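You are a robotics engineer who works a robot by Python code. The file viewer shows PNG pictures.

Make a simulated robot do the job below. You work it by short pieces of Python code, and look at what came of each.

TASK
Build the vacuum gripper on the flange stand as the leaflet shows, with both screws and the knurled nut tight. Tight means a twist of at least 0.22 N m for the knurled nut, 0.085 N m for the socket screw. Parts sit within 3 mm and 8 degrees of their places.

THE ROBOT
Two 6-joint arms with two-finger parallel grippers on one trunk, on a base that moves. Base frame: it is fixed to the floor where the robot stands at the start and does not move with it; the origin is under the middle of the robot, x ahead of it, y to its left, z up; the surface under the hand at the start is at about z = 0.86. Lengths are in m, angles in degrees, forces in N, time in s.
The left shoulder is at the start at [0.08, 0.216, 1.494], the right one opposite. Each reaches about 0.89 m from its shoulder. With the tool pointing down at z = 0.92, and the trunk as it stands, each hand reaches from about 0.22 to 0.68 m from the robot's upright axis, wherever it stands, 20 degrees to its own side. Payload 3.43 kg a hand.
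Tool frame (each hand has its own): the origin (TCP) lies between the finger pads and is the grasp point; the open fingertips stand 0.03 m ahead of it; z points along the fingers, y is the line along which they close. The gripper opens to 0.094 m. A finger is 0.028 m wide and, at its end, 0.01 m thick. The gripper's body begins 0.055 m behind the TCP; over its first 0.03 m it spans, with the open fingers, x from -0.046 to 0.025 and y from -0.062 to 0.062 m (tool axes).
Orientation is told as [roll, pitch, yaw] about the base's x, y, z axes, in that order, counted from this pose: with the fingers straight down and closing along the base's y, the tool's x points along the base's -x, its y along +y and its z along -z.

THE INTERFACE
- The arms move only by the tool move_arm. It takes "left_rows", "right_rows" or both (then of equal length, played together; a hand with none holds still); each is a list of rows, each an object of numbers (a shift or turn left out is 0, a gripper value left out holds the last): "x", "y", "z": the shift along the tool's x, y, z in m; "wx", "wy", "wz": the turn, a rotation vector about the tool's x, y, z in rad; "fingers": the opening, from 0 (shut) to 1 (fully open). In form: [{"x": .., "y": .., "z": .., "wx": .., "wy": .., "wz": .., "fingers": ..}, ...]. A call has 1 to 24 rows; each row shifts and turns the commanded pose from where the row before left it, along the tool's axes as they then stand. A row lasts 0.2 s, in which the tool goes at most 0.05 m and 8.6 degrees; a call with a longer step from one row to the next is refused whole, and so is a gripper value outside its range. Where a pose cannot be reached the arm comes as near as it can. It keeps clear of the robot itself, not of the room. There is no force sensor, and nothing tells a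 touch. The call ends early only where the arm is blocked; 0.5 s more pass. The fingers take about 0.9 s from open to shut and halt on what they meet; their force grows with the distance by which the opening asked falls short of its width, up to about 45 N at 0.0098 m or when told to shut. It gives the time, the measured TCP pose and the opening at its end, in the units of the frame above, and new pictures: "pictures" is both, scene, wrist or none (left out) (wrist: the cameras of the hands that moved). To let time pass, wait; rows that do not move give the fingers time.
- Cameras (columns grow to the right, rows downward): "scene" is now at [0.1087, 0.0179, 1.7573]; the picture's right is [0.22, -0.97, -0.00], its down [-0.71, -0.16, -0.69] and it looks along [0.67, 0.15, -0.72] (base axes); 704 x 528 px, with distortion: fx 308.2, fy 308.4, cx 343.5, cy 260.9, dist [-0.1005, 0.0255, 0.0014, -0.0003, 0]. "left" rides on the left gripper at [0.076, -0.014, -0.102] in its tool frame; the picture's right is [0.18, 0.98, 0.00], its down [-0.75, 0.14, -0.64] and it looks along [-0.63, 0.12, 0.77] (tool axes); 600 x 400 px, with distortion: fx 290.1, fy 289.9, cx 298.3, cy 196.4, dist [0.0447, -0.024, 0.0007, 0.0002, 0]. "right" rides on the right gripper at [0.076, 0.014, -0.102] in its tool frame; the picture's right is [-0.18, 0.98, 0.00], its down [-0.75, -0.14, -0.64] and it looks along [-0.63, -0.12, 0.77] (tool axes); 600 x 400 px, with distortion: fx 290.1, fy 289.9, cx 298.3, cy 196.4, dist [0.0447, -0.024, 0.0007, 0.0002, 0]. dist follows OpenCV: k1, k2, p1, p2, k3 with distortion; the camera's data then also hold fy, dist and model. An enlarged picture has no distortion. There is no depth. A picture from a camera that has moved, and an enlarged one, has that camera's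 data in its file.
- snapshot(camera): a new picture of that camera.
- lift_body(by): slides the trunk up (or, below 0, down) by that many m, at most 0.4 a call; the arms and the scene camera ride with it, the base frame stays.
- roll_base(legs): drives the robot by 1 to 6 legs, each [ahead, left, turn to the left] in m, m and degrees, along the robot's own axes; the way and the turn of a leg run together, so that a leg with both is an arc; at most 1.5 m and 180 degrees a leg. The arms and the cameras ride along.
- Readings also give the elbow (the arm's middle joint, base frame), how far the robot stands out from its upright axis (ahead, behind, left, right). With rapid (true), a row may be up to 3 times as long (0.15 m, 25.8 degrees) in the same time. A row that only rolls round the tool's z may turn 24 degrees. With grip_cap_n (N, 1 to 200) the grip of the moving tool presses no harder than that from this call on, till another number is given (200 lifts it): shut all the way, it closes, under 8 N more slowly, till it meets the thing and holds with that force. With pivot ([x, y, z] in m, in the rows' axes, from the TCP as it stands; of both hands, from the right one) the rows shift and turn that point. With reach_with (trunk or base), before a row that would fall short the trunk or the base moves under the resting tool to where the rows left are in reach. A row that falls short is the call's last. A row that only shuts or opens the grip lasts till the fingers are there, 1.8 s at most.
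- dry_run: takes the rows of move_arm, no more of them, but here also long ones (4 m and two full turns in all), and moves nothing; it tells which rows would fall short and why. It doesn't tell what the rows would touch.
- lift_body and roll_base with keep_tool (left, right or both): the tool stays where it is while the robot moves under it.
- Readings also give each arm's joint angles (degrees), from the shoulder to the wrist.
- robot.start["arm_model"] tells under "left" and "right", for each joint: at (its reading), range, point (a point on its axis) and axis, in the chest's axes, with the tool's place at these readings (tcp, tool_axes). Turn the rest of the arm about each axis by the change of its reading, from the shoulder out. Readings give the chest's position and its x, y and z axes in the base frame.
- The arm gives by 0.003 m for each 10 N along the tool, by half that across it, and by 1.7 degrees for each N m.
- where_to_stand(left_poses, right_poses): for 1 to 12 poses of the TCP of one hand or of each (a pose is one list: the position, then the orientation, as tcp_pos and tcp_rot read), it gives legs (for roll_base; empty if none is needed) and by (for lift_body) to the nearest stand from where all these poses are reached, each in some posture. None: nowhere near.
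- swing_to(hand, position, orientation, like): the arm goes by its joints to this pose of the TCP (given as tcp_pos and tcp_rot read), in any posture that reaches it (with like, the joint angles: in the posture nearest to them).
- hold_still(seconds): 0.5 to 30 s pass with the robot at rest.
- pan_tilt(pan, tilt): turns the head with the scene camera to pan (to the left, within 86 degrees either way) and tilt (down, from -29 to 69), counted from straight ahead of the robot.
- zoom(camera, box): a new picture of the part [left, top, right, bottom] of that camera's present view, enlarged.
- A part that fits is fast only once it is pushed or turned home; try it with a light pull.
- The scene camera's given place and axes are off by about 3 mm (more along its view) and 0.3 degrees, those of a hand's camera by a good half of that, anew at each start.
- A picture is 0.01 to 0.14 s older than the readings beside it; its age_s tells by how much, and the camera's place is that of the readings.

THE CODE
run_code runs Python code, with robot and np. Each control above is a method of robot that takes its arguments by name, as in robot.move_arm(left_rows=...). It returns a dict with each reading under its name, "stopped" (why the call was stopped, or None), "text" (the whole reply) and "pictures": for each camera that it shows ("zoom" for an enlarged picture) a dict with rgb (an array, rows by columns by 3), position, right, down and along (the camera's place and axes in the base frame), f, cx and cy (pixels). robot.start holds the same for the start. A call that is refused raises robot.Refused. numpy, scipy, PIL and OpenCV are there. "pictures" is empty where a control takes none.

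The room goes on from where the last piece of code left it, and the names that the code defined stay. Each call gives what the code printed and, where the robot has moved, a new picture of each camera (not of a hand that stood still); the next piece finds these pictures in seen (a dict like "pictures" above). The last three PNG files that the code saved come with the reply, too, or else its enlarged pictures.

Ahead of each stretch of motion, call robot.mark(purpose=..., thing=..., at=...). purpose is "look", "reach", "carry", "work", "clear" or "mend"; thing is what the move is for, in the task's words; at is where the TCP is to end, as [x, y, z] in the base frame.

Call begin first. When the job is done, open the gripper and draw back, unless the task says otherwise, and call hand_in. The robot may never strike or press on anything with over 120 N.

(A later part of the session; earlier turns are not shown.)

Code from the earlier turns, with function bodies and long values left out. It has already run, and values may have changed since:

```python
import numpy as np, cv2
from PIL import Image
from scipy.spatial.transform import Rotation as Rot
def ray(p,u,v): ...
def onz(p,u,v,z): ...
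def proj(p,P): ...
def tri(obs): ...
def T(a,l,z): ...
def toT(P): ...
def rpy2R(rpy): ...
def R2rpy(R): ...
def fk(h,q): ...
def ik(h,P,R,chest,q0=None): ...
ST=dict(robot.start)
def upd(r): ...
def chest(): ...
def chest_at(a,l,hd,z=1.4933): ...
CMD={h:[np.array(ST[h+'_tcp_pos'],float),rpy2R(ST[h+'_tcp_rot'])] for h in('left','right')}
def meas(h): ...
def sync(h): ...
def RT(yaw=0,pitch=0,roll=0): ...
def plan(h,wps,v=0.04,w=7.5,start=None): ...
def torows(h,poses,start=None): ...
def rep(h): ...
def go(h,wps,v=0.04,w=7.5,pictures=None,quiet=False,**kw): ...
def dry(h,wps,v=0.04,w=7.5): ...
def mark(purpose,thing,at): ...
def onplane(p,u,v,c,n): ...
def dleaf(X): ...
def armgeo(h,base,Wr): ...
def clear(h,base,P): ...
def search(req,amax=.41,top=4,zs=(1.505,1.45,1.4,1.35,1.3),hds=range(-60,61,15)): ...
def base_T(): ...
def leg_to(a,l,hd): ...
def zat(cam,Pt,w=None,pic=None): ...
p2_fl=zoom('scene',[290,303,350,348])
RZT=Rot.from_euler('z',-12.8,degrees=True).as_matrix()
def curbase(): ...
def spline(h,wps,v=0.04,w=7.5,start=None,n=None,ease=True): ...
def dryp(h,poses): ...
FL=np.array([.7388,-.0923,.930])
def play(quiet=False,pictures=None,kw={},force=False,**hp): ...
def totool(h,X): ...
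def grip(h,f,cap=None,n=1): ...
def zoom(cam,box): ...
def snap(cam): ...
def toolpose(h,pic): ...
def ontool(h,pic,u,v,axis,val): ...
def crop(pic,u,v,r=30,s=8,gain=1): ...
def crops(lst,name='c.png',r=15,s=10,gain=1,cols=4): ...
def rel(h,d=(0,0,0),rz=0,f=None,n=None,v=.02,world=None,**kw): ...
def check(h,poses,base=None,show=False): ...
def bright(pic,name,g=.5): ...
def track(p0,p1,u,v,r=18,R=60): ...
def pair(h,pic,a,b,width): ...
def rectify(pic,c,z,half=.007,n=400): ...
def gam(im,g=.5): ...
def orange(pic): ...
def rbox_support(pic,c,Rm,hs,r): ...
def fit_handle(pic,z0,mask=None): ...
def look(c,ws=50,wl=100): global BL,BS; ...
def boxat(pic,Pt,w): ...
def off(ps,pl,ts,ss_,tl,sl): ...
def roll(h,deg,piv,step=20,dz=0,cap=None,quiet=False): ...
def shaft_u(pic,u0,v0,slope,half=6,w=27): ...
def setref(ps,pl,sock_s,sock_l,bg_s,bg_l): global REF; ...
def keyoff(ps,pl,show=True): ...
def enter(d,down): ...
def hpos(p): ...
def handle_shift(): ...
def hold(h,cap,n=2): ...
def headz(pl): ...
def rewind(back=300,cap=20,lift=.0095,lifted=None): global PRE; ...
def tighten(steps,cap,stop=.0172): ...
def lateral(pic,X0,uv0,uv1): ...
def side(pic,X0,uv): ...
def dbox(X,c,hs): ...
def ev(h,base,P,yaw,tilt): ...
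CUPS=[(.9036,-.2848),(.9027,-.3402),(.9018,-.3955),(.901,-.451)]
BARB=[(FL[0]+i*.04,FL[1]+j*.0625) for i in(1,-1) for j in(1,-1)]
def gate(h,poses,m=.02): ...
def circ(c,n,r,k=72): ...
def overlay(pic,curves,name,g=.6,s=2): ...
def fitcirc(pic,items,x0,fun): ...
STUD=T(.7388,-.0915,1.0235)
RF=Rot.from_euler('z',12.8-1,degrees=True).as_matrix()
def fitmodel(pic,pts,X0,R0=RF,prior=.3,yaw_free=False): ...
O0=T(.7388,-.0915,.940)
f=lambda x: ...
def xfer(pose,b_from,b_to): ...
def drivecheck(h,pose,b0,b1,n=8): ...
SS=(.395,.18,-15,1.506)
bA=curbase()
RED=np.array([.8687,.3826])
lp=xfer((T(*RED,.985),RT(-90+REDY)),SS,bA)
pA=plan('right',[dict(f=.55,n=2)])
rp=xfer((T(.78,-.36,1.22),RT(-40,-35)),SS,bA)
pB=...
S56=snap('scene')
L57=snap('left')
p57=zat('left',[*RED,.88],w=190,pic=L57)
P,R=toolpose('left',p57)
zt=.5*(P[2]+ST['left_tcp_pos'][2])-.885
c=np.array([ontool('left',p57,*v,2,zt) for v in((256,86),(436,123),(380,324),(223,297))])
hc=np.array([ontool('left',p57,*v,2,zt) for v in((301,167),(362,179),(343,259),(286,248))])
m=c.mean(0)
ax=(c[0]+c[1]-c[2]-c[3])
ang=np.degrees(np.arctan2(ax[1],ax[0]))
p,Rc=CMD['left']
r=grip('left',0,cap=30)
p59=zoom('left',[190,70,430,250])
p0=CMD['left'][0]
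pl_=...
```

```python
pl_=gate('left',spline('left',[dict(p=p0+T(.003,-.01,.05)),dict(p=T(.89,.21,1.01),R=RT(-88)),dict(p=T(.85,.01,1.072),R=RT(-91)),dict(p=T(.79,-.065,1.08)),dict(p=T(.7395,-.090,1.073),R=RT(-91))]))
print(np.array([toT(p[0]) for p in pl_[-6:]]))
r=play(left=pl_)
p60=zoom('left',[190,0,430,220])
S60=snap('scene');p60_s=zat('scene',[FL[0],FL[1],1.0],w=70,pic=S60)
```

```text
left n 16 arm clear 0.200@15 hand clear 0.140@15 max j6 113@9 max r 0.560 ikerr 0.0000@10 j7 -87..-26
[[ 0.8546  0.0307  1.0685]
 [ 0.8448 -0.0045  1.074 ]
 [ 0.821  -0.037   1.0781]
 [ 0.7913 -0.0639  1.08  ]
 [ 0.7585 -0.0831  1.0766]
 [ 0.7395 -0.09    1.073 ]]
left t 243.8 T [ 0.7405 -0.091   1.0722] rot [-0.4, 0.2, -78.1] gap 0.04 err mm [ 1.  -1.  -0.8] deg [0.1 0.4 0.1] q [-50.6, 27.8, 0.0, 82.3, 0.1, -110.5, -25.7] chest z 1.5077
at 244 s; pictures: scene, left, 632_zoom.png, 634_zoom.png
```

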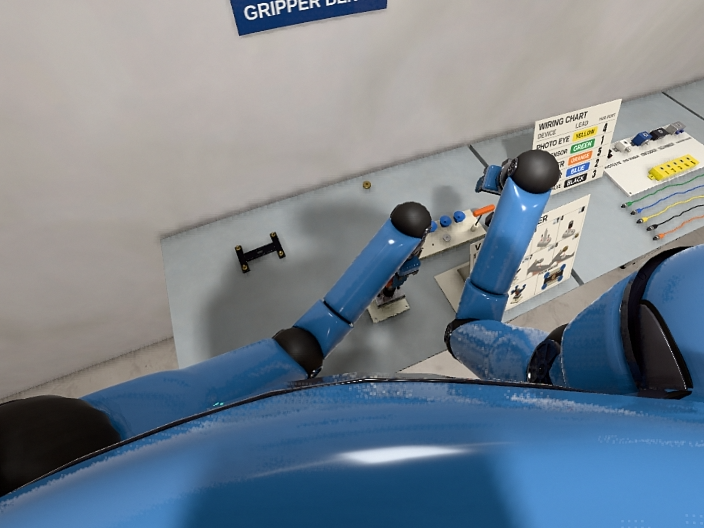

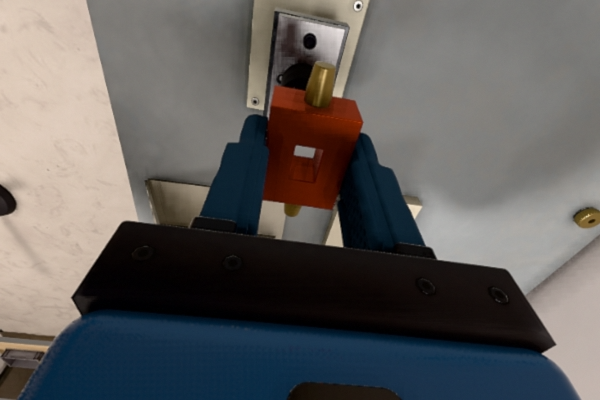

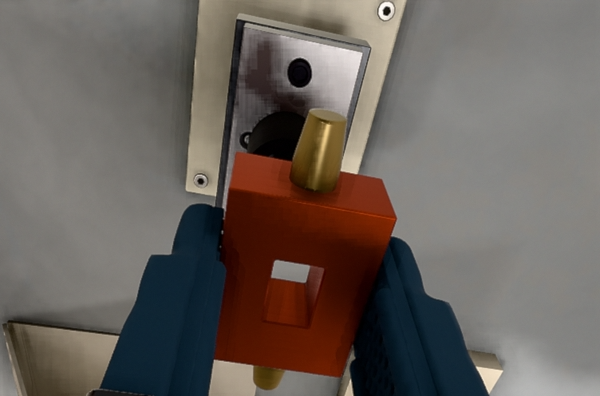

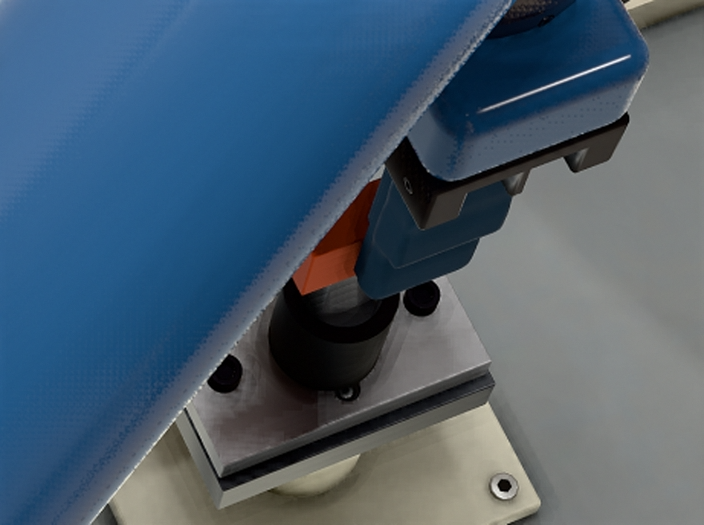

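```python
Os=T(.7388,-.0923,.940)
for v in ((155,470),(573,421),(537,100),(137,146)): print(RF.T@(onz(p2_fl,*v,.8705)-Os))
p60b=zoom('left',[240,0,390,120])
Image.fromarray(gam(p60b['rgb'],.7)).save('b.png')
def blockpose(pic,cs,zt):
    c=np.array([ontool('left',pic,*v,2,zt) for v in cs]);ax=(c[0]+c[1]-c[2]-c[3])
    return c.mean(0),np.degrees(np.arctan2(ax[1],ax[0])),np.linalg.norm(ax)/2,np.linalg.norm(c[0]+c[3]-c[1]-c[2])/2
for zt in (.011,.013): print(blockpose(p59,((213,81),(418,114),(350,306),(189,284)),zt),blockpose(p59,((270,165),(332,174),(312,247),(253,239)),zt),blockpose(p60,((275,260),(326,267),(309,328),(262,321)),zt))
```

```text
[-0.0415  0.051  -0.0695]
[-0.0412 -0.0512 -0.0695]
[ 0.0412 -0.0508 -0.0695]
[ 0.0405  0.0514 -0.0695]
(array([0.0024, 0.0036, 0.011 ]), np.float64(-0.3912520055127152), np.float64(0.04988462469204009), np.float64(0.03875803550909333)) (array([0.0025, 0.0036, 0.011 ]), np.float64(0.3266549695261266), np.float64(0.018835004829113024), np.float64(0.01295897106147763)) (array([0.0025, 0.0035, 0.011 ]), np.float64(0.06875051460459428), np.float64(0.01895652643256063), np.float64(0.012737133481063728))
(array([0.0011, 0.0039, 0.013 ]), np.float64(-0.39125200551271677), np.float64(0.05076753840340363), np.float64(0.039444018438457816)) (array([0.0012, 0.0039, 0.013 ]), np.float64(0.3266549695261202), np.float64(0.019168367746442455), np.float64(0.013188333381149797)) (array([0.0012, 0.0038, 0.013 ]), np.float64(0.0687505146045976), np.float64(0.019292040174729855), np.float64(0.012962569471879012))
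at 244 s; pictures: b.png
```

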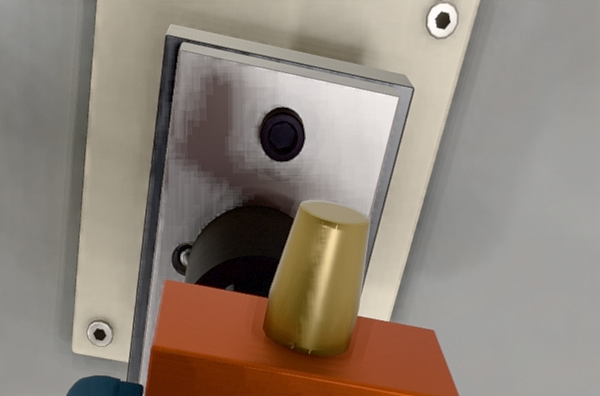

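```python
RB=np.array([.0012,.0039,.013])+[0,0,.025]
MP=[(-.0238,.042,0),(.0238,.042,0),(-.0278,.0425,-.01),(.0278,.0425,-.01),(0,.031,.006),(-.041,-.051,-.0695),(.041,.051,-.0695)]
uv60=[(181,52),(398,98),(165,35),(414,89),(282,137),(100,334),(442,20)]
def postoff(h,pic,MP,uv,part,ztop=.068):
    O,Ro=fitmodel(pic,list(zip(MP,uv)),O0,prior=.1,yaw_free=True);P,R=toolpose(h,pic)
    d=O+Ro@np.array([0,0,ztop])-(P+R@part);x=R.T@Ro[:,1];ang=np.degrees(np.arctan2(x[1],x[0]));ang=(ang+90)%180-90
    print('to go',toT(d),'turn about tool z',round(ang,2));return toT(d),ang
d,ang=postoff('left',p60b,MP,uv60,RB)
assert np.hypot(*d[:2])<.005
r=rel('left',world=(d[0]*.6,d[1]*.6,d[2]+.005),rz=ang,n=3)
p61=zoom('left',[240,0,390,120]);Image.fromarray(gam(p61['rgb'],.7)).save('b.png')
uv61=[track(p60b,p61,*v,r=14,R=70) for v in uv60];print(np.round(uv61,1))
```

```text
fit [ 0.7435 -0.0929  0.9395] [ 0.04 -0.07  0.18] px [1.2 2.4 1.6 1.2 0.3 0.5 1. ]
to go [-0.0009 -0.0032 -0.0288] turn about tool z -0.28
left t 245.1 T [ 0.7391 -0.0934  1.0501] rot [-0.3, 0.2, -77.7] gap 0.04 err mm [ 0.1 -1.4  0.9] deg [0.1 0.3 0.2] q [-50.8, 27.2, 0.0, 79.0, 0.1, -106.6, -25.0] chest z 1.5077  
[[182.9  64.2   1. ]
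 [421.9 116.2   1. ]
 [165.5  46.2   1. ]
 [438.2 106.3   1. ]
 [294.6 158.2   0.8]
 [ 95.  360.4   0.9]
 [464.4  29.4   0.9]]
at 245 s; pictures: scene, left, b.png
```

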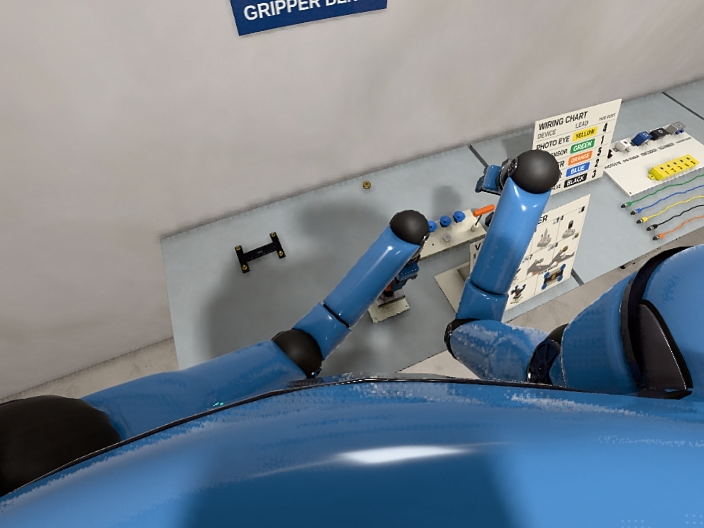

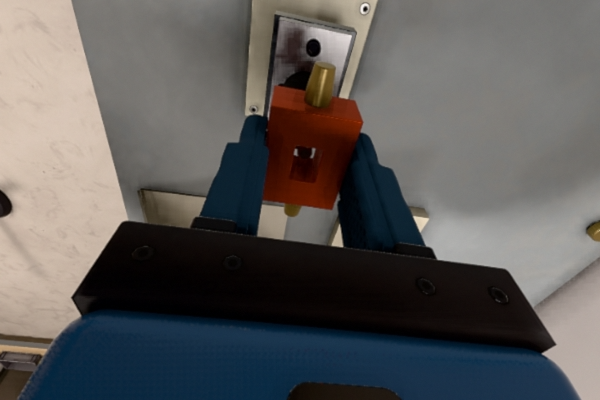

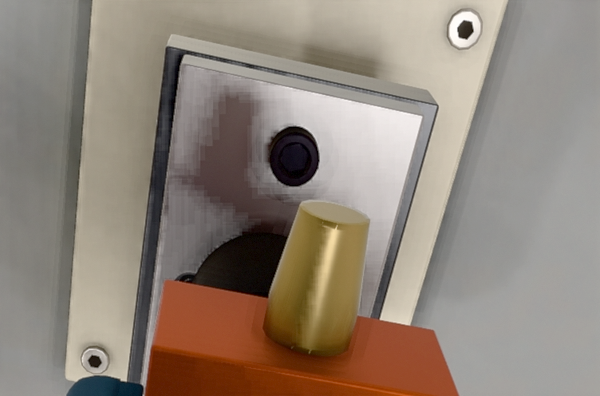

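```python
d,ang=postoff('left',p61,MP,[u[:2] for u in uv61],RB)
assert np.hypot(*d[:2])<.003
p,Rc=CMD['left'];Rn=Rc@Rot.from_euler('z',ang,degrees=True).as_matrix()
r=play(left=plan('left',[dict(p=p+T(d[0],d[1],-.002),R=Rn,n=1),dict(p=p+T(d[0],d[1],d[2]-.009),n=4)]))
p62=zoom('left',[190,0,430,220]);print(track(p60,p62,396,219,r=14),track(p60,p62,326,267,r=12))
```

```text
fit [ 0.7433 -0.0918  0.939 ] [ 0.04 -0.06  0.44] px [0.8 2.4 1.2 1.1 0.9 0.5 0.9]
to go [ 0.0003 -0.0016 -0.005 ] turn about tool z -0.02
left t 246.3 T [ 0.7399 -0.0938  1.0346] rot [-0.5, 0.5, -77.8] gap 0.04 err mm [ 0.6 -0.3 -0.6] deg [0.4 0.6 0.1] q [-50.8, 27.2, 0.0, 76.3, 0.2, -104.2, -25.1] chest z 1.5077  
(np.float64(395.9625365585089), np.float64(219.02714326046407), 0.9989997744560242) (np.float64(305.35874140262604), np.float64(279.15765634179115), 0.8654836416244507)
at 246 s; pictures: scene, left, 643_zoom.png
```

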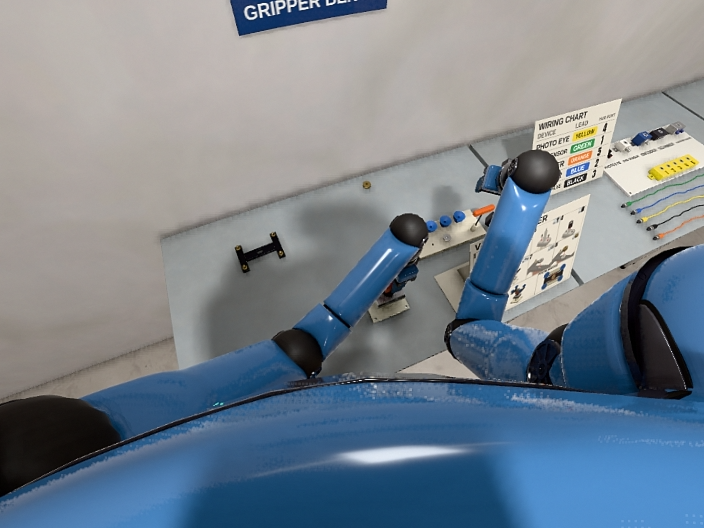

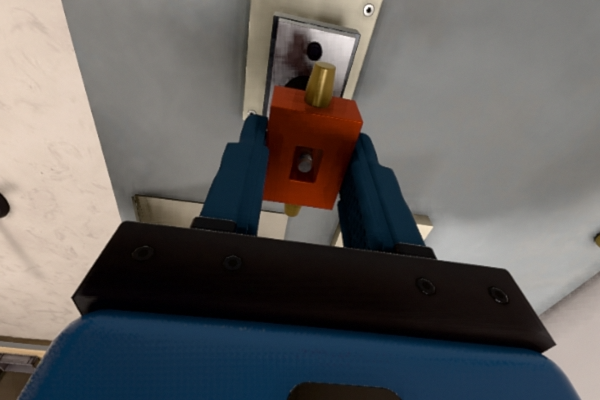

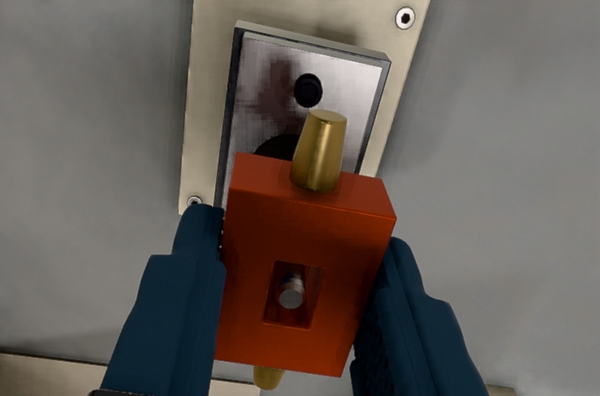

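```python
r=rel('left',world=(0,0,-.0205),n=4)
p63=zoom('left',[190,0,430,220]);print(track(p60,p63,396,219,r=14))
assert abs(ST['left_tcp_pos'][2]-1.014)<.003
HC=np.array([1.0567,.2166]);HY=2.2
p0=CMD['left'][0]
pA=plan('left',[dict(f=.62,n=2)])
pB=spline('left',[dict(p=p0+T(0,0,.045)),dict(p=T(.79,-.06,1.072)),dict(p=T(.95,.10,1.03),R=RT(-90+HY),f=.55),dict(p=T(HC[0],HC[1],.93),R=RT(-90+HY),f=.55)])
gate('left',pA+pB);print(np.array([toT(p[0]) for p in pB[:5]]))
mark('reach','frame',T(*HC,.8915))
r=play(left=pA+pB)
p64=zoom('left',[160,0,460,250]);bright(p64,'g.png',.6)
S64=snap('scene');p64_s=zat('scene',[FL[0],FL[1],.98],w=60,pic=S64);Image.fromarray(p64_s['rgb']).save('s.png')
```

```text
left t 247.6 T [ 0.7396 -0.0942  1.0157] rot [-0.3, 0.3, -77.8] gap 0.04 err mm [ 0.3 -0.7  1. ] deg [0.2 0.4 0.1] q [-50.8, 26.6, 0.0, 73.7, 0.1, -100.8, -25.1] chest z 1.5077  
(np.float64(395.9751475304365), np.float64(218.97854096256196), 0.9989129304885864)
left n 17 arm clear 0.164@0 hand clear 0.135@0 max j6 111@5 max r 0.667 ikerr 0.0000@12 j7 -71..-25
[[ 0.7393 -0.0935  1.0426]
 [ 0.7443 -0.0904  1.0643]
 [ 0.7808 -0.0668  1.0716]
 [ 0.8101 -0.0432  1.0712]
 [ 0.8375 -0.0182  1.0676]]
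left t 252.0 T [1.0571 0.2159 0.9287] rot [-0.1, 0.2, -75.2] gap 0.0518 err mm [ 0.4 -0.7 -1.3] deg [ 0.2  0.1 -0.2] q [-1.9, 38.2, 0.0, 38.2, -0.1, -76.5, -71.3] chest z 1.5077
at 252 s; pictures: scene, left, g.png, s.png
```

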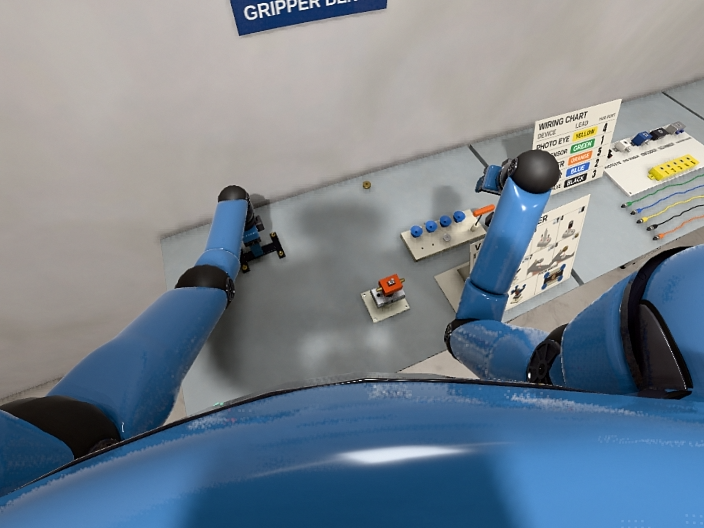

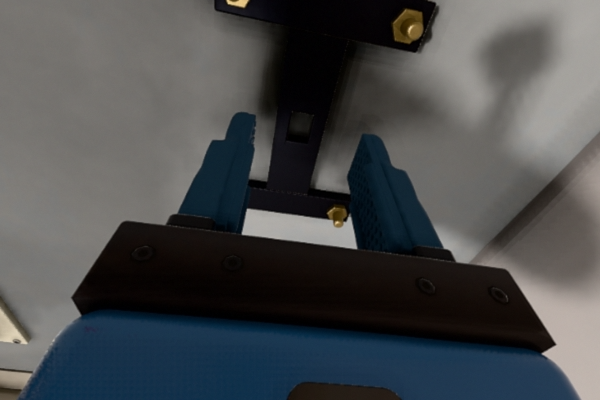

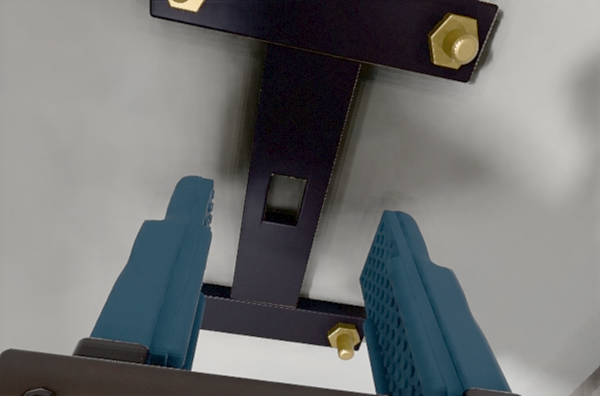

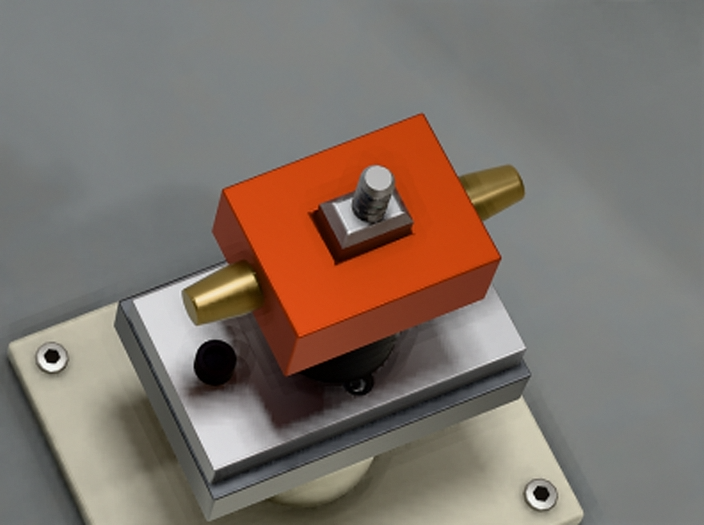

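```python
P,R=toolpose('left',p64);zt=.5*(P[2]+ST['left_tcp_pos'][2])-.868
print(blockpose(p64,((272,173),(307,179),(297,226),(262,220)),zt));b=blockpose(p64,((268,44),(360,64),(296,309),(230,298)),zt);print(b,zt)
dz=ST['left_tcp_pos'][2]*.5+P[2]*.5-.892
r=upd(robot.lift_body(by=-float(dz)));CMD['left'][0]=CMD['left'][0]-[0,0,dz];sync('right');rep('left')
p65=zoom('left',[160,0,460,250]);bright(p65,'g.png',.6)
```

```text
(array([-0.004 ,  0.0023,  0.0608]), np.float64(0.21529239817937834), np.float64(0.019878508338992542), np.float64(0.013611846639807135))
(array([-0.0045,  0.0023,  0.0608]), np.float64(-0.1600968513962935), np.float64(0.10236886870600556), np.float64(0.029980076513889804)) 0.06080132030387986
left t 253.1 T [1.0568 0.216  0.8938] rot [-0.1, 0.2, -75.2] gap 0.0518 err mm [ 0.1 -0.6  0.6] deg [ 0.2  0.1 -0.2] q [-2.0, 38.1, 0.0, 38.4, -0.1, -76.6, -71.3] chest z 1.4705
at 253 s; pictures: scene, right, left, g.png
```

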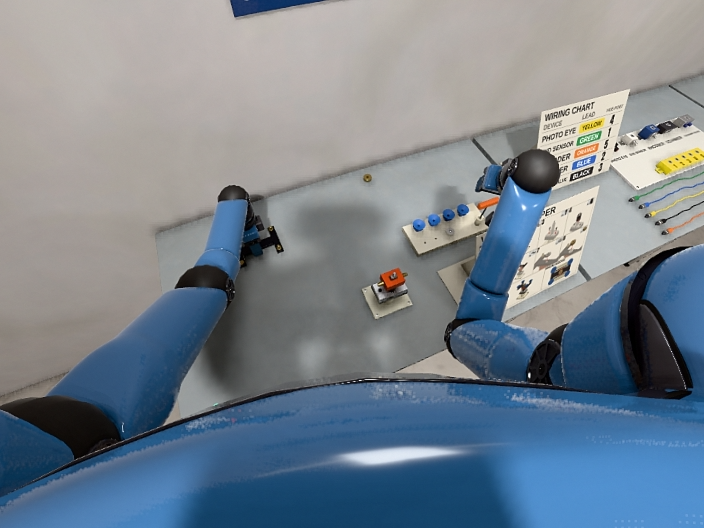

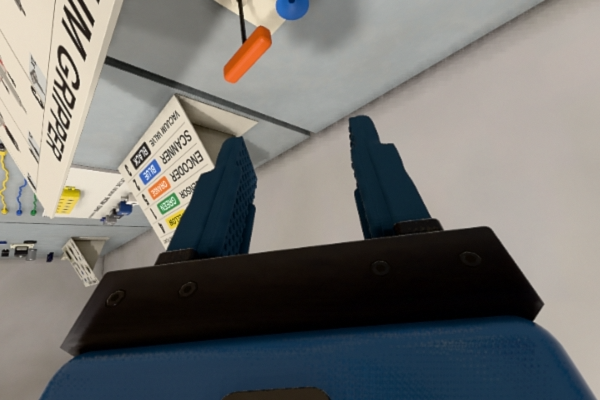

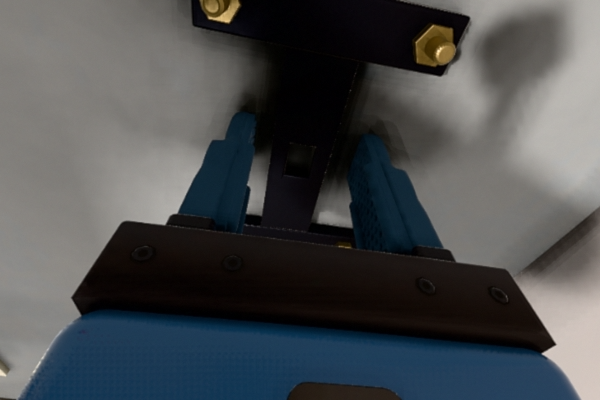

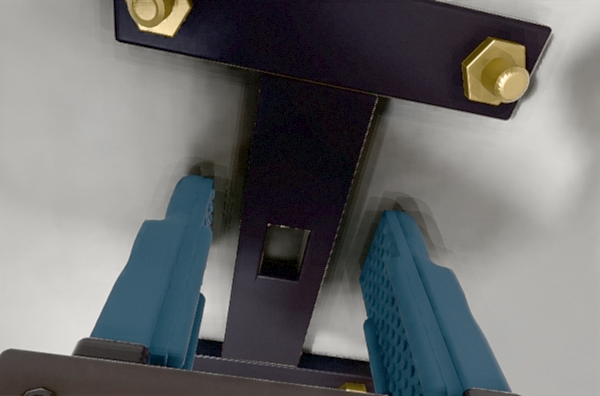

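```python
from scipy.optimize import brentq
cs=((260,73),(378,95),(297,366),(222,357))
zt=brentq(lambda z:blockpose(p65,cs,z)[2]-.1023,0,.05);b=blockpose(p65,cs,zt);print(b,toT(toolpose('left',p65)[0]))
r=rel('left',(b[0][0]+.0005,b[0][1]-.004,max(zt-.0235,0)),n=2,f=.42)
r=grip('left',0,cap=35)
p66=zoom('left',[160,0,460,250]);bright(p66,'g.png',.6)
```

```text
(array([-0.0043,  0.0018,  0.0244]), np.float64(-0.3878524437124686), np.float64(0.1023), np.float64(0.030078828662429898)) [1.0564 0.2166 0.8944]
left t 254.1 T [1.0548 0.2108 0.8918] rot [-0.1, 0.3, -75.2] gap 0.04 err mm [ 0.2 -1.9 -0.5] deg [ 0.3  0.2 -0.2] q [-2.5, 38.2, 0.0, 38.1, -0.1, -76.3, -70.8] chest z 1.4704  
left t 255.3 T [1.0539 0.2111 0.8937] rot [0.0, 0.3, -75.2] gap 0.0299 err mm [-0.8 -1.7  1.4] deg [ 0.3  0.1 -0.2] q [-2.5, 38.1, 0.0, 38.4, -0.1, -76.6, -70.8] chest z 1.4704
at 255 s; pictures: scene, left, g.png
```

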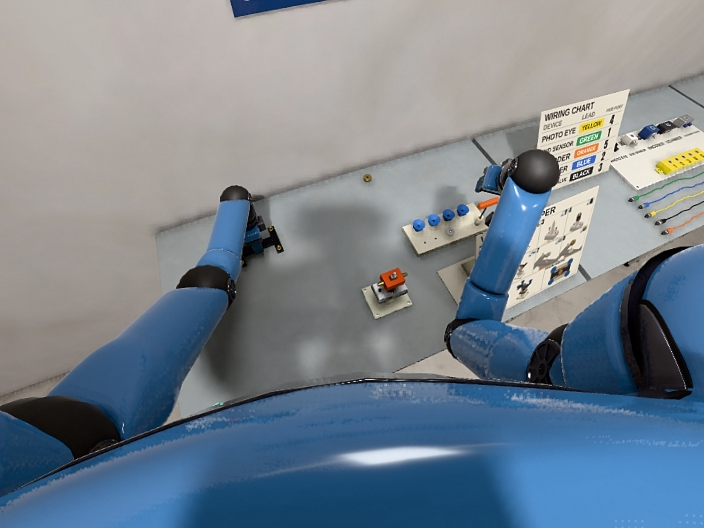

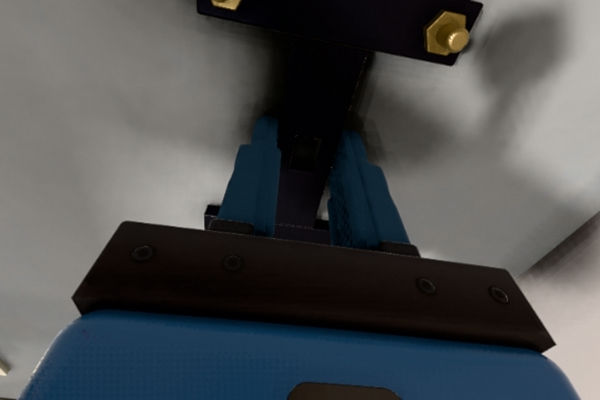

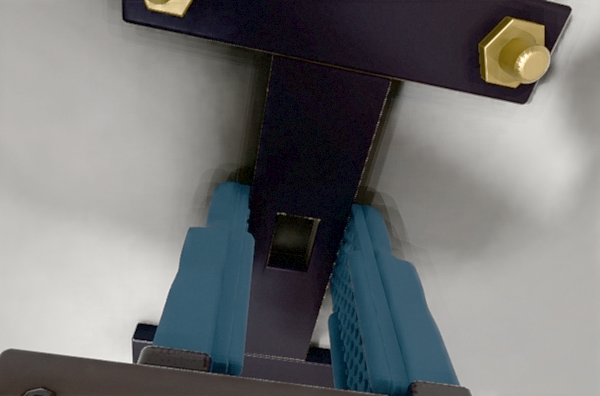

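```python
mark('carry','frame',T(FL[0],FL[1],1.033))
r=upd(robot.lift_body(by=.036));CMD['left'][0]=CMD['left'][0]+[0,0,.036];sync('right');rep('left')
p67=zoom('left',[160,0,460,250])
print([np.round(track(p66,p67,*v,r=16,R=40),1) for v in((528,62),(276,213),(160,5))])
cs=((276,213),(321,219),(308,271),(266,266))
t=track(p66,p67,528,62,r=16,R=40);assert np.hypot(t[0]-528,t[1]-62)<6 and ST['left_finger_gap']>.028
pl_=gate('left',spline('left',[dict(p=T(1.02,.17,.985)),dict(p=T(.92,.04,1.055),R=RT(-90)),dict(p=T(.81,-.06,1.075),R=RT(-91)),dict(p=T(.7405,-.093,1.066),R=RT(-91))],v=.033))
print(np.array([toT(p[0]) for p in pl_[-8:]]))
r=play(left=pl_)
p68=zoom('left',[160,0,460,250]);bright(p68,'g.png',.7)
S68=snap('scene');p68_s=zat('scene',[FL[0],FL[1],1.0],w=80,pic=S68);Image.fromarray(p68_s['rgb']).save('s.png')
```

```text
left t 256.4 T [1.055  0.2107 0.928 ] rot [-0.1, 0.3, -75.2] gap 0.0299 err mm [ 0.4 -2.  -0.3] deg [ 0.3  0.2 -0.2] q [-2.5, 38.0, 0.0, 38.2, -0.1, -76.4, -70.8] chest z 1.5079  
[array([528.1,  62. ,   1. ]), array([275.9, 213.4,   0.3]), array([160.1,   5. ,   1. ])]
left n 16 arm clear 0.193@15 hand clear 0.137@15 max j6 110@12 max r 0.653 ikerr 0.0000@3 j7 -70..-25
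[[ 0.9078  0.0267  1.0587]
 [ 0.8857  0.0037  1.0647]
 [ 0.8623 -0.0188  1.0698]
 [ 0.8377 -0.0399  1.0735]
 [ 0.8123 -0.0585  1.075 ]
 [ 0.7851 -0.0742  1.0735]
 [ 0.7557 -0.0872  1.069 ]
 [ 0.7405 -0.093   1.066 ]]
left t 260.1 T [ 0.7439 -0.0963  1.0661] rot [0.1, 0.1, -77.9] gap 0.0299 err mm [ 3.4 -3.3  0.1] deg [ 0.1 -0.1  0.3] q [-50.7, 28.1, 0.0, 80.7, 0.0, -108.8, -25.4] chest z 1.5072
at 260 s; pictures: scene, right, left, g.png, s.png
```

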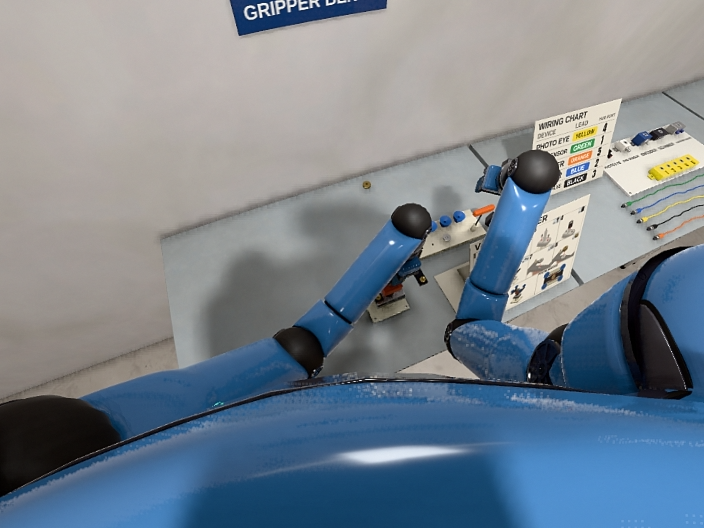

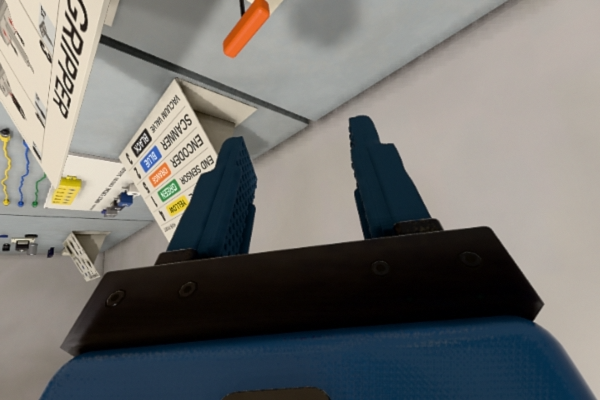

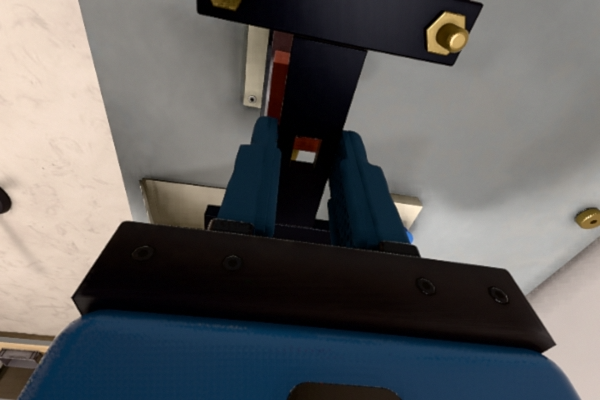

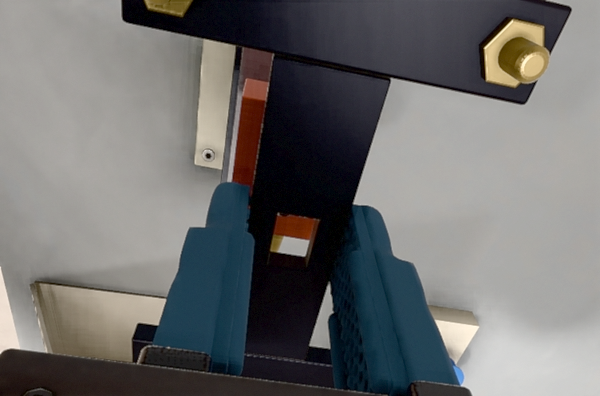

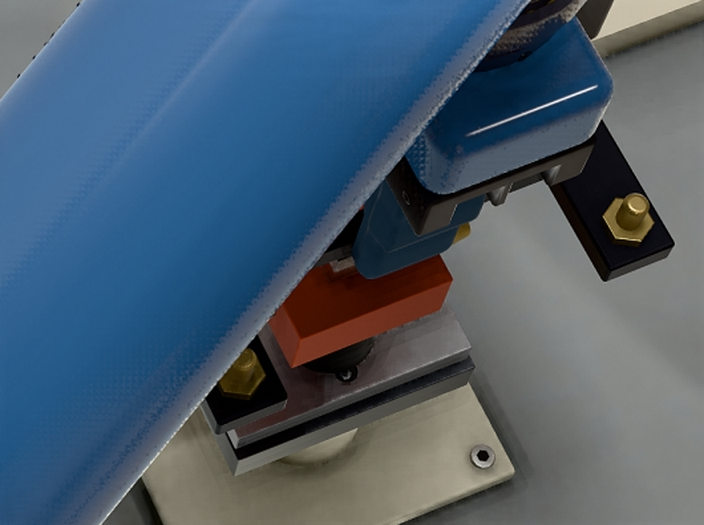

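```python
cs=((272,54),(391,79),(305,359),(243,352))
hb=blockpose(p66,((276,213),(321,219),(308,271),(266,266)),.024);print(hb)
def viaScrew(pic,uv,z):
    P,R=toolpose('left',pic);X=onz(pic,*uv,P[2]-(z-.8705));return X-RF@np.array([-.041,-.051,0])-P
print('ref',toT(viaScrew(p61,(95,360.4),1.0505)+toolpose('left',p61)[0]))
P,R=toolpose('left',p68);z=.5*(P[2]+ST['left_tcp_pos'][2])
HB=hb[0]+[0,0,.008]
d=toT(viaScrew(p68,(208,155),z)-R@HB);print(d)
X=onz(p68,243,97,P[2]-(z-1.001));print('red corner',toT(X-RF@np.array([-.02,.0255,0])-P-R@HB))
X=onz(p68,292,236,P[2]-(z-1.001));print('red far edge',toT(X-RF@np.array([0,-.0255,0])-P-R@HB))
x=R.T@RF[:,1];ang=(np.degrees(np.arctan2(x[1],x[0]))+90)%180-90;print(ang)
```

```text
(array([-0.    ,  0.0039,  0.024 ]), np.float64(-0.7907001034212631), np.float64(0.019574872111126847), np.float64(0.013911898531993792))
ref [ 0.744  -0.0918  0.87  ]
[-0.0022  0.0029 -0.164 ]
red corner [-0.0023  0.0031 -0.0335]
red far edge [ 0.0051  0.0039 -0.0335]
0.2556404395640328
at 260 s; pictures: none, as the robot has not moved
```

```python
r=rel('left',world=(-.0016,.0016,-.008),rz=.7,n=2)
p69=zoom('left',[160,0,460,250]);bright(p69,'g.png',.7)
t=track(p68,p69,208,155,r=12,R=40);P,R=toolpose('left',p69);z=.5*(P[2]+ST['left_tcp_pos'][2])
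d=toT(viaScrew(p69,t[:2],z)-R@HB)-[.0006,0,0];print(t,d)
```

```text
left t 260.9 T [ 0.7417 -0.0941  1.0583] rot [-0.1, 0.1, -79.0] gap 0.0299 err mm [ 2.8 -2.7  0.3] deg [ 0.1  0.1 -0.1] q [-50.7, 27.5, 0.0, 80.2, 0.0, -107.8, -26.4] chest z 1.5072  
(np.float64(209.3394903242588), np.float64(164.59059941768646), 0.9137066602706909) [-0.002   0.0011 -0.1559]
at 261 s; pictures: scene, left, g.png
```

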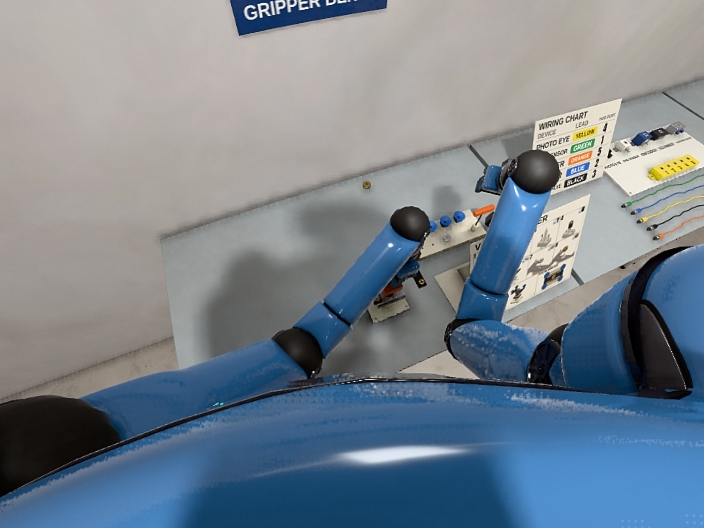

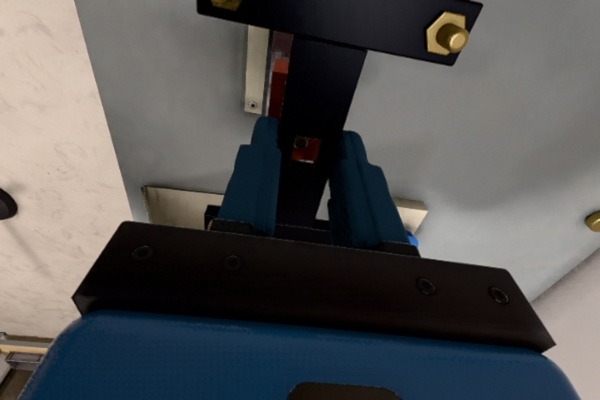

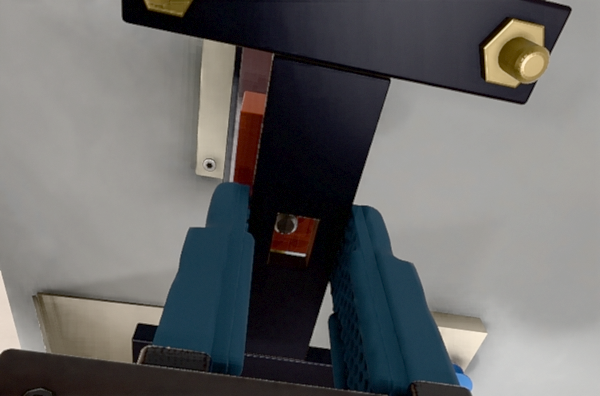

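```python
s=ontool('left',p69,286,224,2,z-1.0238);ds=toT(R@(s-HB));print(ds)
d=(d+ds)/2
p,Rc=CMD['left']
r=play(left=plan('left',[dict(p=p+T(d[0],d[1],-.001),n=1),dict(p=p+T(d[0],d[1],-.0155),n=3)]))
p70=zoom('left',[255,110,355,200]);bright(p70,'g.png',.5)
p70b=zoom('left',[160,0,460,250])
t=track(p69,p70b,209.3,164.6,r=12,R=40);P,R=toolpose('left',p70b);z=.5*(P[2]+ST['left_tcp_pos'][2])
d=toT(viaScrew(p70b,t[:2],z)-R@HB)-[.0006,0,0];print(t,d)
```

```text
[-0.0021  0.0006 -0.0026]
left t 262.1 T [ 0.737  -0.0919  1.0426] rot [-0.1, 0.1, -79.1] gap 0.0299 err mm [ 0.1 -1.3  0.1] deg [ 0.1  0.1 -0.2] q [-51.0, 26.5, 0.0, 78.8, 0.0, -105.5, -26.1] chest z 1.5072  
(np.float64(212.14448529779912), np.float64(178.19384950995445), 0.6126080751419067) [ 0.0016 -0.0012 -0.141 ]
at 262 s; pictures: scene, left, g.png
```

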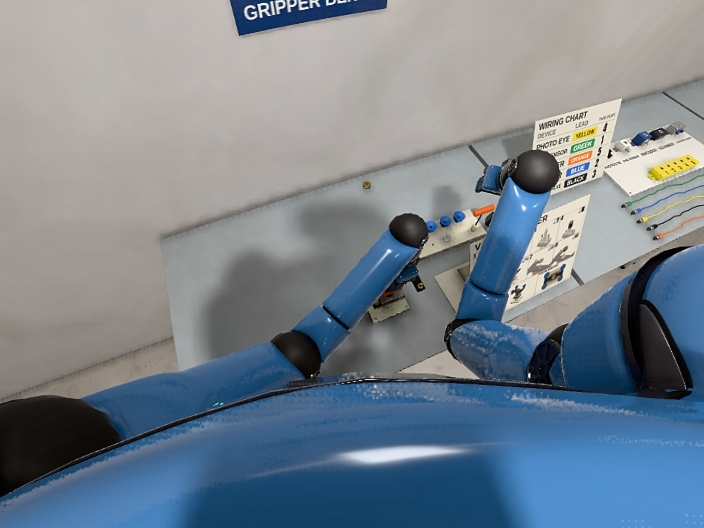

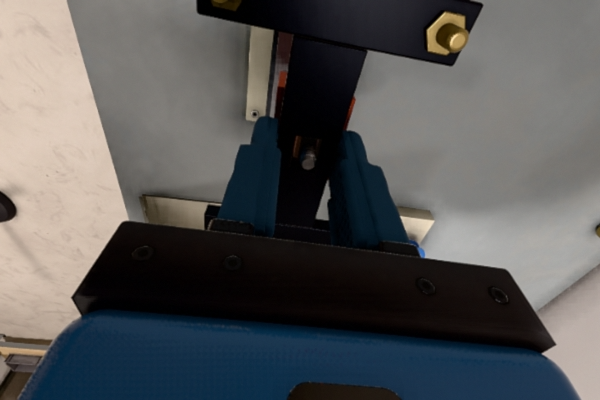

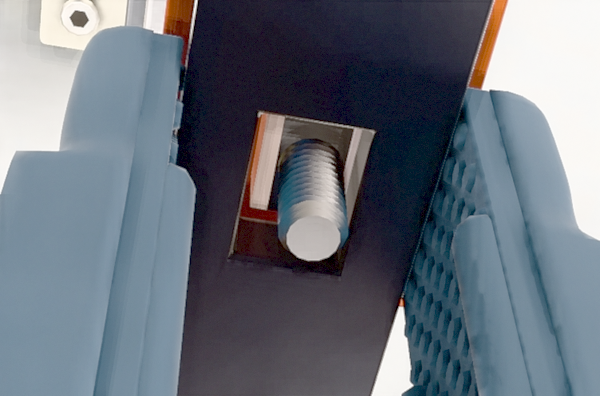

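```python
hb2=blockpose(p70,((258,110),(377,130),(342,277),(227,260)),.024);print(hb2)
s=ontool('left',p70,313,238,2,z-1.0238);ds=toT(R@(s-hb2[0]));print(s,ds)
d=(d+2*ds)/3;print(d)
p,Rc=CMD['left']
r=play(left=plan('left',[dict(p=p+T(d[0],d[1],-.0005),n=1),dict(p=p+T(d[0],d[1],-.0105),n=4)]))
p71=zoom('left',[255,110,355,200]);bright(p71,'g.png',.5)
p71b=zoom('left',[160,0,460,250]);print(track(p66,p71b,528,62,r=16,R=40))
```

```text
(array([-0.0002,  0.004 ,  0.024 ]), np.float64(-0.6585307592811046), np.float64(0.0201237826458531), np.float64(0.01368173067970556))
[-0.0026  0.0058  0.0197] [ 0.0018 -0.0025  0.0043]
[ 0.0017 -0.002  -0.0441]
left t 263.5 T [ 0.7398 -0.0932  1.0326] rot [-0.1, 0.2, -79.0] gap 0.0299 err mm [ 1.3 -0.6  0.6] deg [ 0.2  0.1 -0.1] q [-50.9, 26.8, 0.0, 76.6, 0.0, -103.5, -26.2] chest z 1.5073  
(np.float64(529.9541600048542), np.float64(63.75097282230854), 0.836935818195343)
at 264 s; pictures: scene, left, g.png
```

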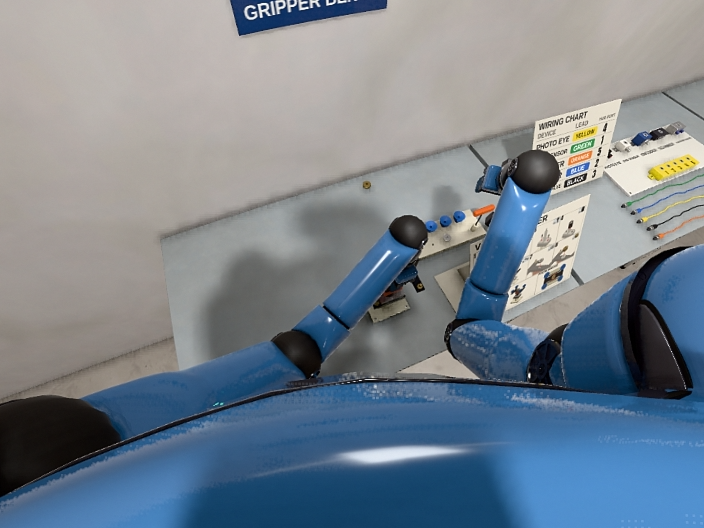

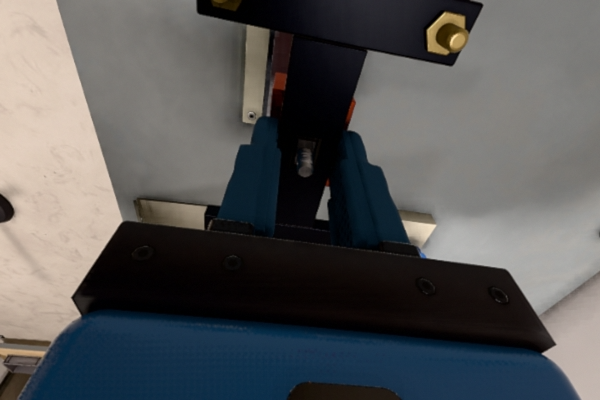

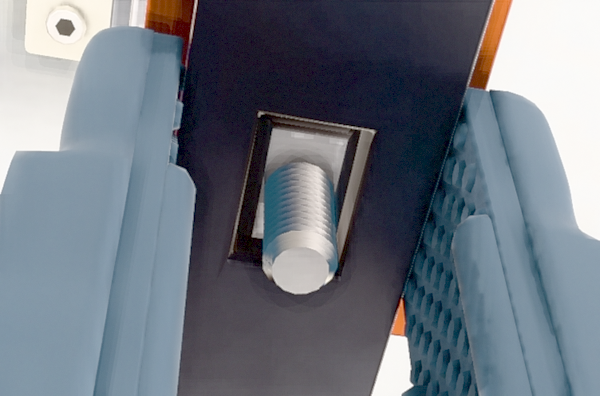

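```python
def spheres(h,p,R,ch,q0):
    q,e,pts=ik(h,p,R,ch,q0);pts=pts@RZT.T;P=toT(p);Rt=RZT@R;S,E,F,Wr=pts[1],pts[3],pts[4],pts[5];s8=np.linspace(0,1,9)[:,None]
    X=[S+s8*(E-S),E+s8[::3]*(F-E),F+s8*(Wr-F),Wr+s8[::2]*(P-.125*Rt[:,2]-Wr)];rad=[.06,.045,.04,.044]
    body=np.array([[x,y,z] for x in(-.034,.013) for y in(-.05,-.025,0,.025,.05) for z in(-.067,-.09,-.11)]);X.append(P+body@Rt.T);rad.append(.014)
    sg=1 if h=='right' else -1
    X.append(P+np.array([[.082,sg*.014,-.11],[.06,sg*.01,-.125]])@Rt.T);rad.append(.024)
    r=np.concatenate([np.full(len(x),a) for x,a in zip(X,rad)]);return np.vstack(X),r,q,e
ASM=[np.array([.739,-.092,.93]),np.array([.052,.074,.095])]
def check2(h,poses,base=None,other=None,show=False,fw=.03):
    base=base or curbase();ch=chest_at(*base);q=ST[h+'_joint angles'];oh='left' if h=='right' else 'right'
    op=other or CMD[oh];OX,Or,_,_=spheres(oh,op[0],op[1],ch,ST[oh+'_joint angles'])
    fg=np.array([[x,y,z] for x in(-.007,.007) for y in(-.057,.057) for z in(.022,0,-.025)]);OX=np.vstack([OX,toT(op[0])+fg@(RZT@op[1]).T]);Or=np.r_[Or,np.full(len(fg),.011)]
    out=[]
    for p,R,f in poses:
        X,r,q,e=spheres(h,p,R,ch,q)
        out.append(((dleaf(X)-r).min(),(dbox(X,*ASM)-r).min(),(dbox(X,np.array([.85,-.485,.986]),np.array([.012,.038,.01]))-r).min(),(np.linalg.norm(X[:,None]-OX[None],axis=2)-r[:,None]-Or[None]).min(),(X[:,2]-r).min(),abs(q[5]),e,q[0],q[3],q[4],q[6]))
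    o=np.array(out)
    print(h,len(o),'leaf %.3f@%d asm %.3f@%d key %.3f arm %.3f@%d low %.3f j6 %.0f@%d err %.4f j1 %.0f..%.0f j4max %.0f j7 %.0f..%.0f'%(o[:,0].min(),o[:,0].argmin(),o[:,1].min(),o[:,1].argmin(),o[:,2].min(),o[:,3].min(),o[:,3].argmin(),o[:,4].min(),o[:,5].max(),o[:,5].argmax(),o[:,6].max(),o[:,7].min(),o[:,7].max(),o[:,8].max(),o[:,10].min(),o[:,10].max()))
    if show: print(np.round(o,3))
    return o
def gate(h,poses,m=.02,ma=.008,**kw):
    o=check2(h,poses,**kw);assert o[:,0].min()>m and o[:,1].min()>ma and o[:,2].min()>.012 and o[:,3].min()>.02 and o[:,6].max()<.001,'too close';return poses
OBS=(T(.775,.135,1.065),RT(-100,-45))
WA=np.array([.8492,-.3737,.891])
for tilt,yaw in ((25,-120),(30,-105),(30,-120),(35,-90),(35,-105),(40,-90)):
    R=RT(yaw,-tilt);g=T(*WA)-R@np.array([.006,0,.025]);print(tilt,yaw,end=' ');check2('right',[(g,R,None),(g+[0,0,.04],R,None)],other=OBS)
for tilt,yaw in ((30,-10),(30,-30),(30,-50),(30,30),(35,-30)):
    R=RT(yaw,-tilt);g=T(.739,-.092,1.035)-R@np.array([.006,0,.025]);print(tilt,yaw,end=' ');check2('right',[(g,R,None),(g-[0,0,.018],R,None)],other=OBS)
check2('left',[(*OBS,None)])
```

```text
25 -120 right 2 leaf 0.037@0 asm 0.101@0 key 0.046 arm 0.267@1 low 0.957 j6 83@1 err 0.0000 j1 13..13 j4max 48 j7 96..101
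30 -105 right 2 leaf 0.039@0 asm 0.072@0 key 0.065 arm 0.248@1 low 0.946 j6 79@1 err 0.0000 j1 11..11 j4max 56 j7 83..89
30 -120 right 2 leaf 0.049@1 asm 0.097@0 key 0.054 arm 0.263@1 low 0.946 j6 83@1 err 0.0000 j1 11..11 j4max 44 j7 99..107
35 -90 right 2 leaf 0.043@1 asm 0.049@0 key 0.079 arm 0.238@1 low 0.934 j6 72@1 err 0.0000 j1 11..11 j4max 65 j7 71..76
35 -105 right 2 leaf 0.050@0 asm 0.061@0 key 0.074 arm 0.242@1 low 0.934 j6 78@1 err 0.0000 j1 9..9 j4max 55 j7 87..93
40 -90 right 2 leaf 0.054@1 asm 0.034@0 key 0.088 arm 0.232@0 low 0.922 j6 71@1 err 0.0000 j1 9..9 j4max 64 j7 75..81
30 -10 right 2 leaf 0.120@0 asm 0.054@1 key 0.337 arm 0.139@1 low 1.072 j6 81@0 err 0.0000 j1 -7..-7 j4max 132 j7 2..2
30 -30 right 2 leaf 0.130@1 asm 0.054@1 key 0.351 arm 0.127@1 low 1.072 j6 86@0 err 0.0000 j1 -16..-16 j4max 131 j7 29..30
30 -50 right 2 leaf 0.144@1 asm 0.054@1 key 0.367 arm 0.089@1 low 1.072 j6 95@0 err 0.0000 j1 -23..-23 j4max 127 j7 52..53
30 30 right 2 leaf 0.088@1 asm 0.054@1 key 0.310 arm 0.165@1 low 1.072 j6 94@0 err 0.0000 j1 10..10 j4max 128 j7 -50..-49
35 -30 right 2 leaf 0.134@1 asm 0.049@1 key 0.357 arm 0.123@1 low 1.060 j6 80@0 err 0.0000 j1 -19..-19 j4max 131 j7 32..34
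left 1 leaf 0.422@0 asm 0.190@0 key 0.599 arm 0.291@0 low 1.061 j6 97@0 err 0.0000 j1 -5..-5 j4max 118 j7 -70..-70
at 264 s; pictures: none, as the robot has not moved
```

```python
import inspect
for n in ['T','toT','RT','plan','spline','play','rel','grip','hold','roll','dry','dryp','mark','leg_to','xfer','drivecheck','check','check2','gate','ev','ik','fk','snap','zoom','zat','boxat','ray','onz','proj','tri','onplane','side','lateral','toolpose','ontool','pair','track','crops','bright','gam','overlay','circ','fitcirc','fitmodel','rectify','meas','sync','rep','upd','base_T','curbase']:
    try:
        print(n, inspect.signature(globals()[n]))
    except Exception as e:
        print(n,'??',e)
rep()
print(CMD)
print(OBS,SS,STUD,CUPS,BARB,WA)
```

```text
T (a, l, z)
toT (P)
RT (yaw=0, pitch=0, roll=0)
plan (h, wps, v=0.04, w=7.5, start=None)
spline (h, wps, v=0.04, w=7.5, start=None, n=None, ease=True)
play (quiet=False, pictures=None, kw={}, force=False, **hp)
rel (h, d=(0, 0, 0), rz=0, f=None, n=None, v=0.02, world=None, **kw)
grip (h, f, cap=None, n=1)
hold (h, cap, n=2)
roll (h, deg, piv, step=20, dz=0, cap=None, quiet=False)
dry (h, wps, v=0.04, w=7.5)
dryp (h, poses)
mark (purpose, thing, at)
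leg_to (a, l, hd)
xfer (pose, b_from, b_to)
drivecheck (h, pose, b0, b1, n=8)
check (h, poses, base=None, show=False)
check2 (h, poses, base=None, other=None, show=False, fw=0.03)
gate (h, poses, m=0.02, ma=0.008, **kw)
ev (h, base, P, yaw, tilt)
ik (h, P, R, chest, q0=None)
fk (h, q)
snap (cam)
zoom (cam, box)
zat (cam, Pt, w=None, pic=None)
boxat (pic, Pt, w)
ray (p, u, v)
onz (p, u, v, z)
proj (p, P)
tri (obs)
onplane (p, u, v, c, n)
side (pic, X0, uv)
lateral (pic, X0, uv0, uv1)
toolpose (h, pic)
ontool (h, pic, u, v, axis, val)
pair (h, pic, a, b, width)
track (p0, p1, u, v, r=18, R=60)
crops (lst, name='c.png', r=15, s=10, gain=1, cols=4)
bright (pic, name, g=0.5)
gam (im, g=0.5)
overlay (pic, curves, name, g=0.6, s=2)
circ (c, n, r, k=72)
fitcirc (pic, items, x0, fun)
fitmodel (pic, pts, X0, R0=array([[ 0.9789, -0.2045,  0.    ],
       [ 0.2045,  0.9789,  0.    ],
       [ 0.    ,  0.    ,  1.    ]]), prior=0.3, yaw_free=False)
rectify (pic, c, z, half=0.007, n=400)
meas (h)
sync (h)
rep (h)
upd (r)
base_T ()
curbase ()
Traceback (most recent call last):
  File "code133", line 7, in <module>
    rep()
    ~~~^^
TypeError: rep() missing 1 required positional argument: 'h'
at 264 s; pictures: none, as the robot has not moved
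```

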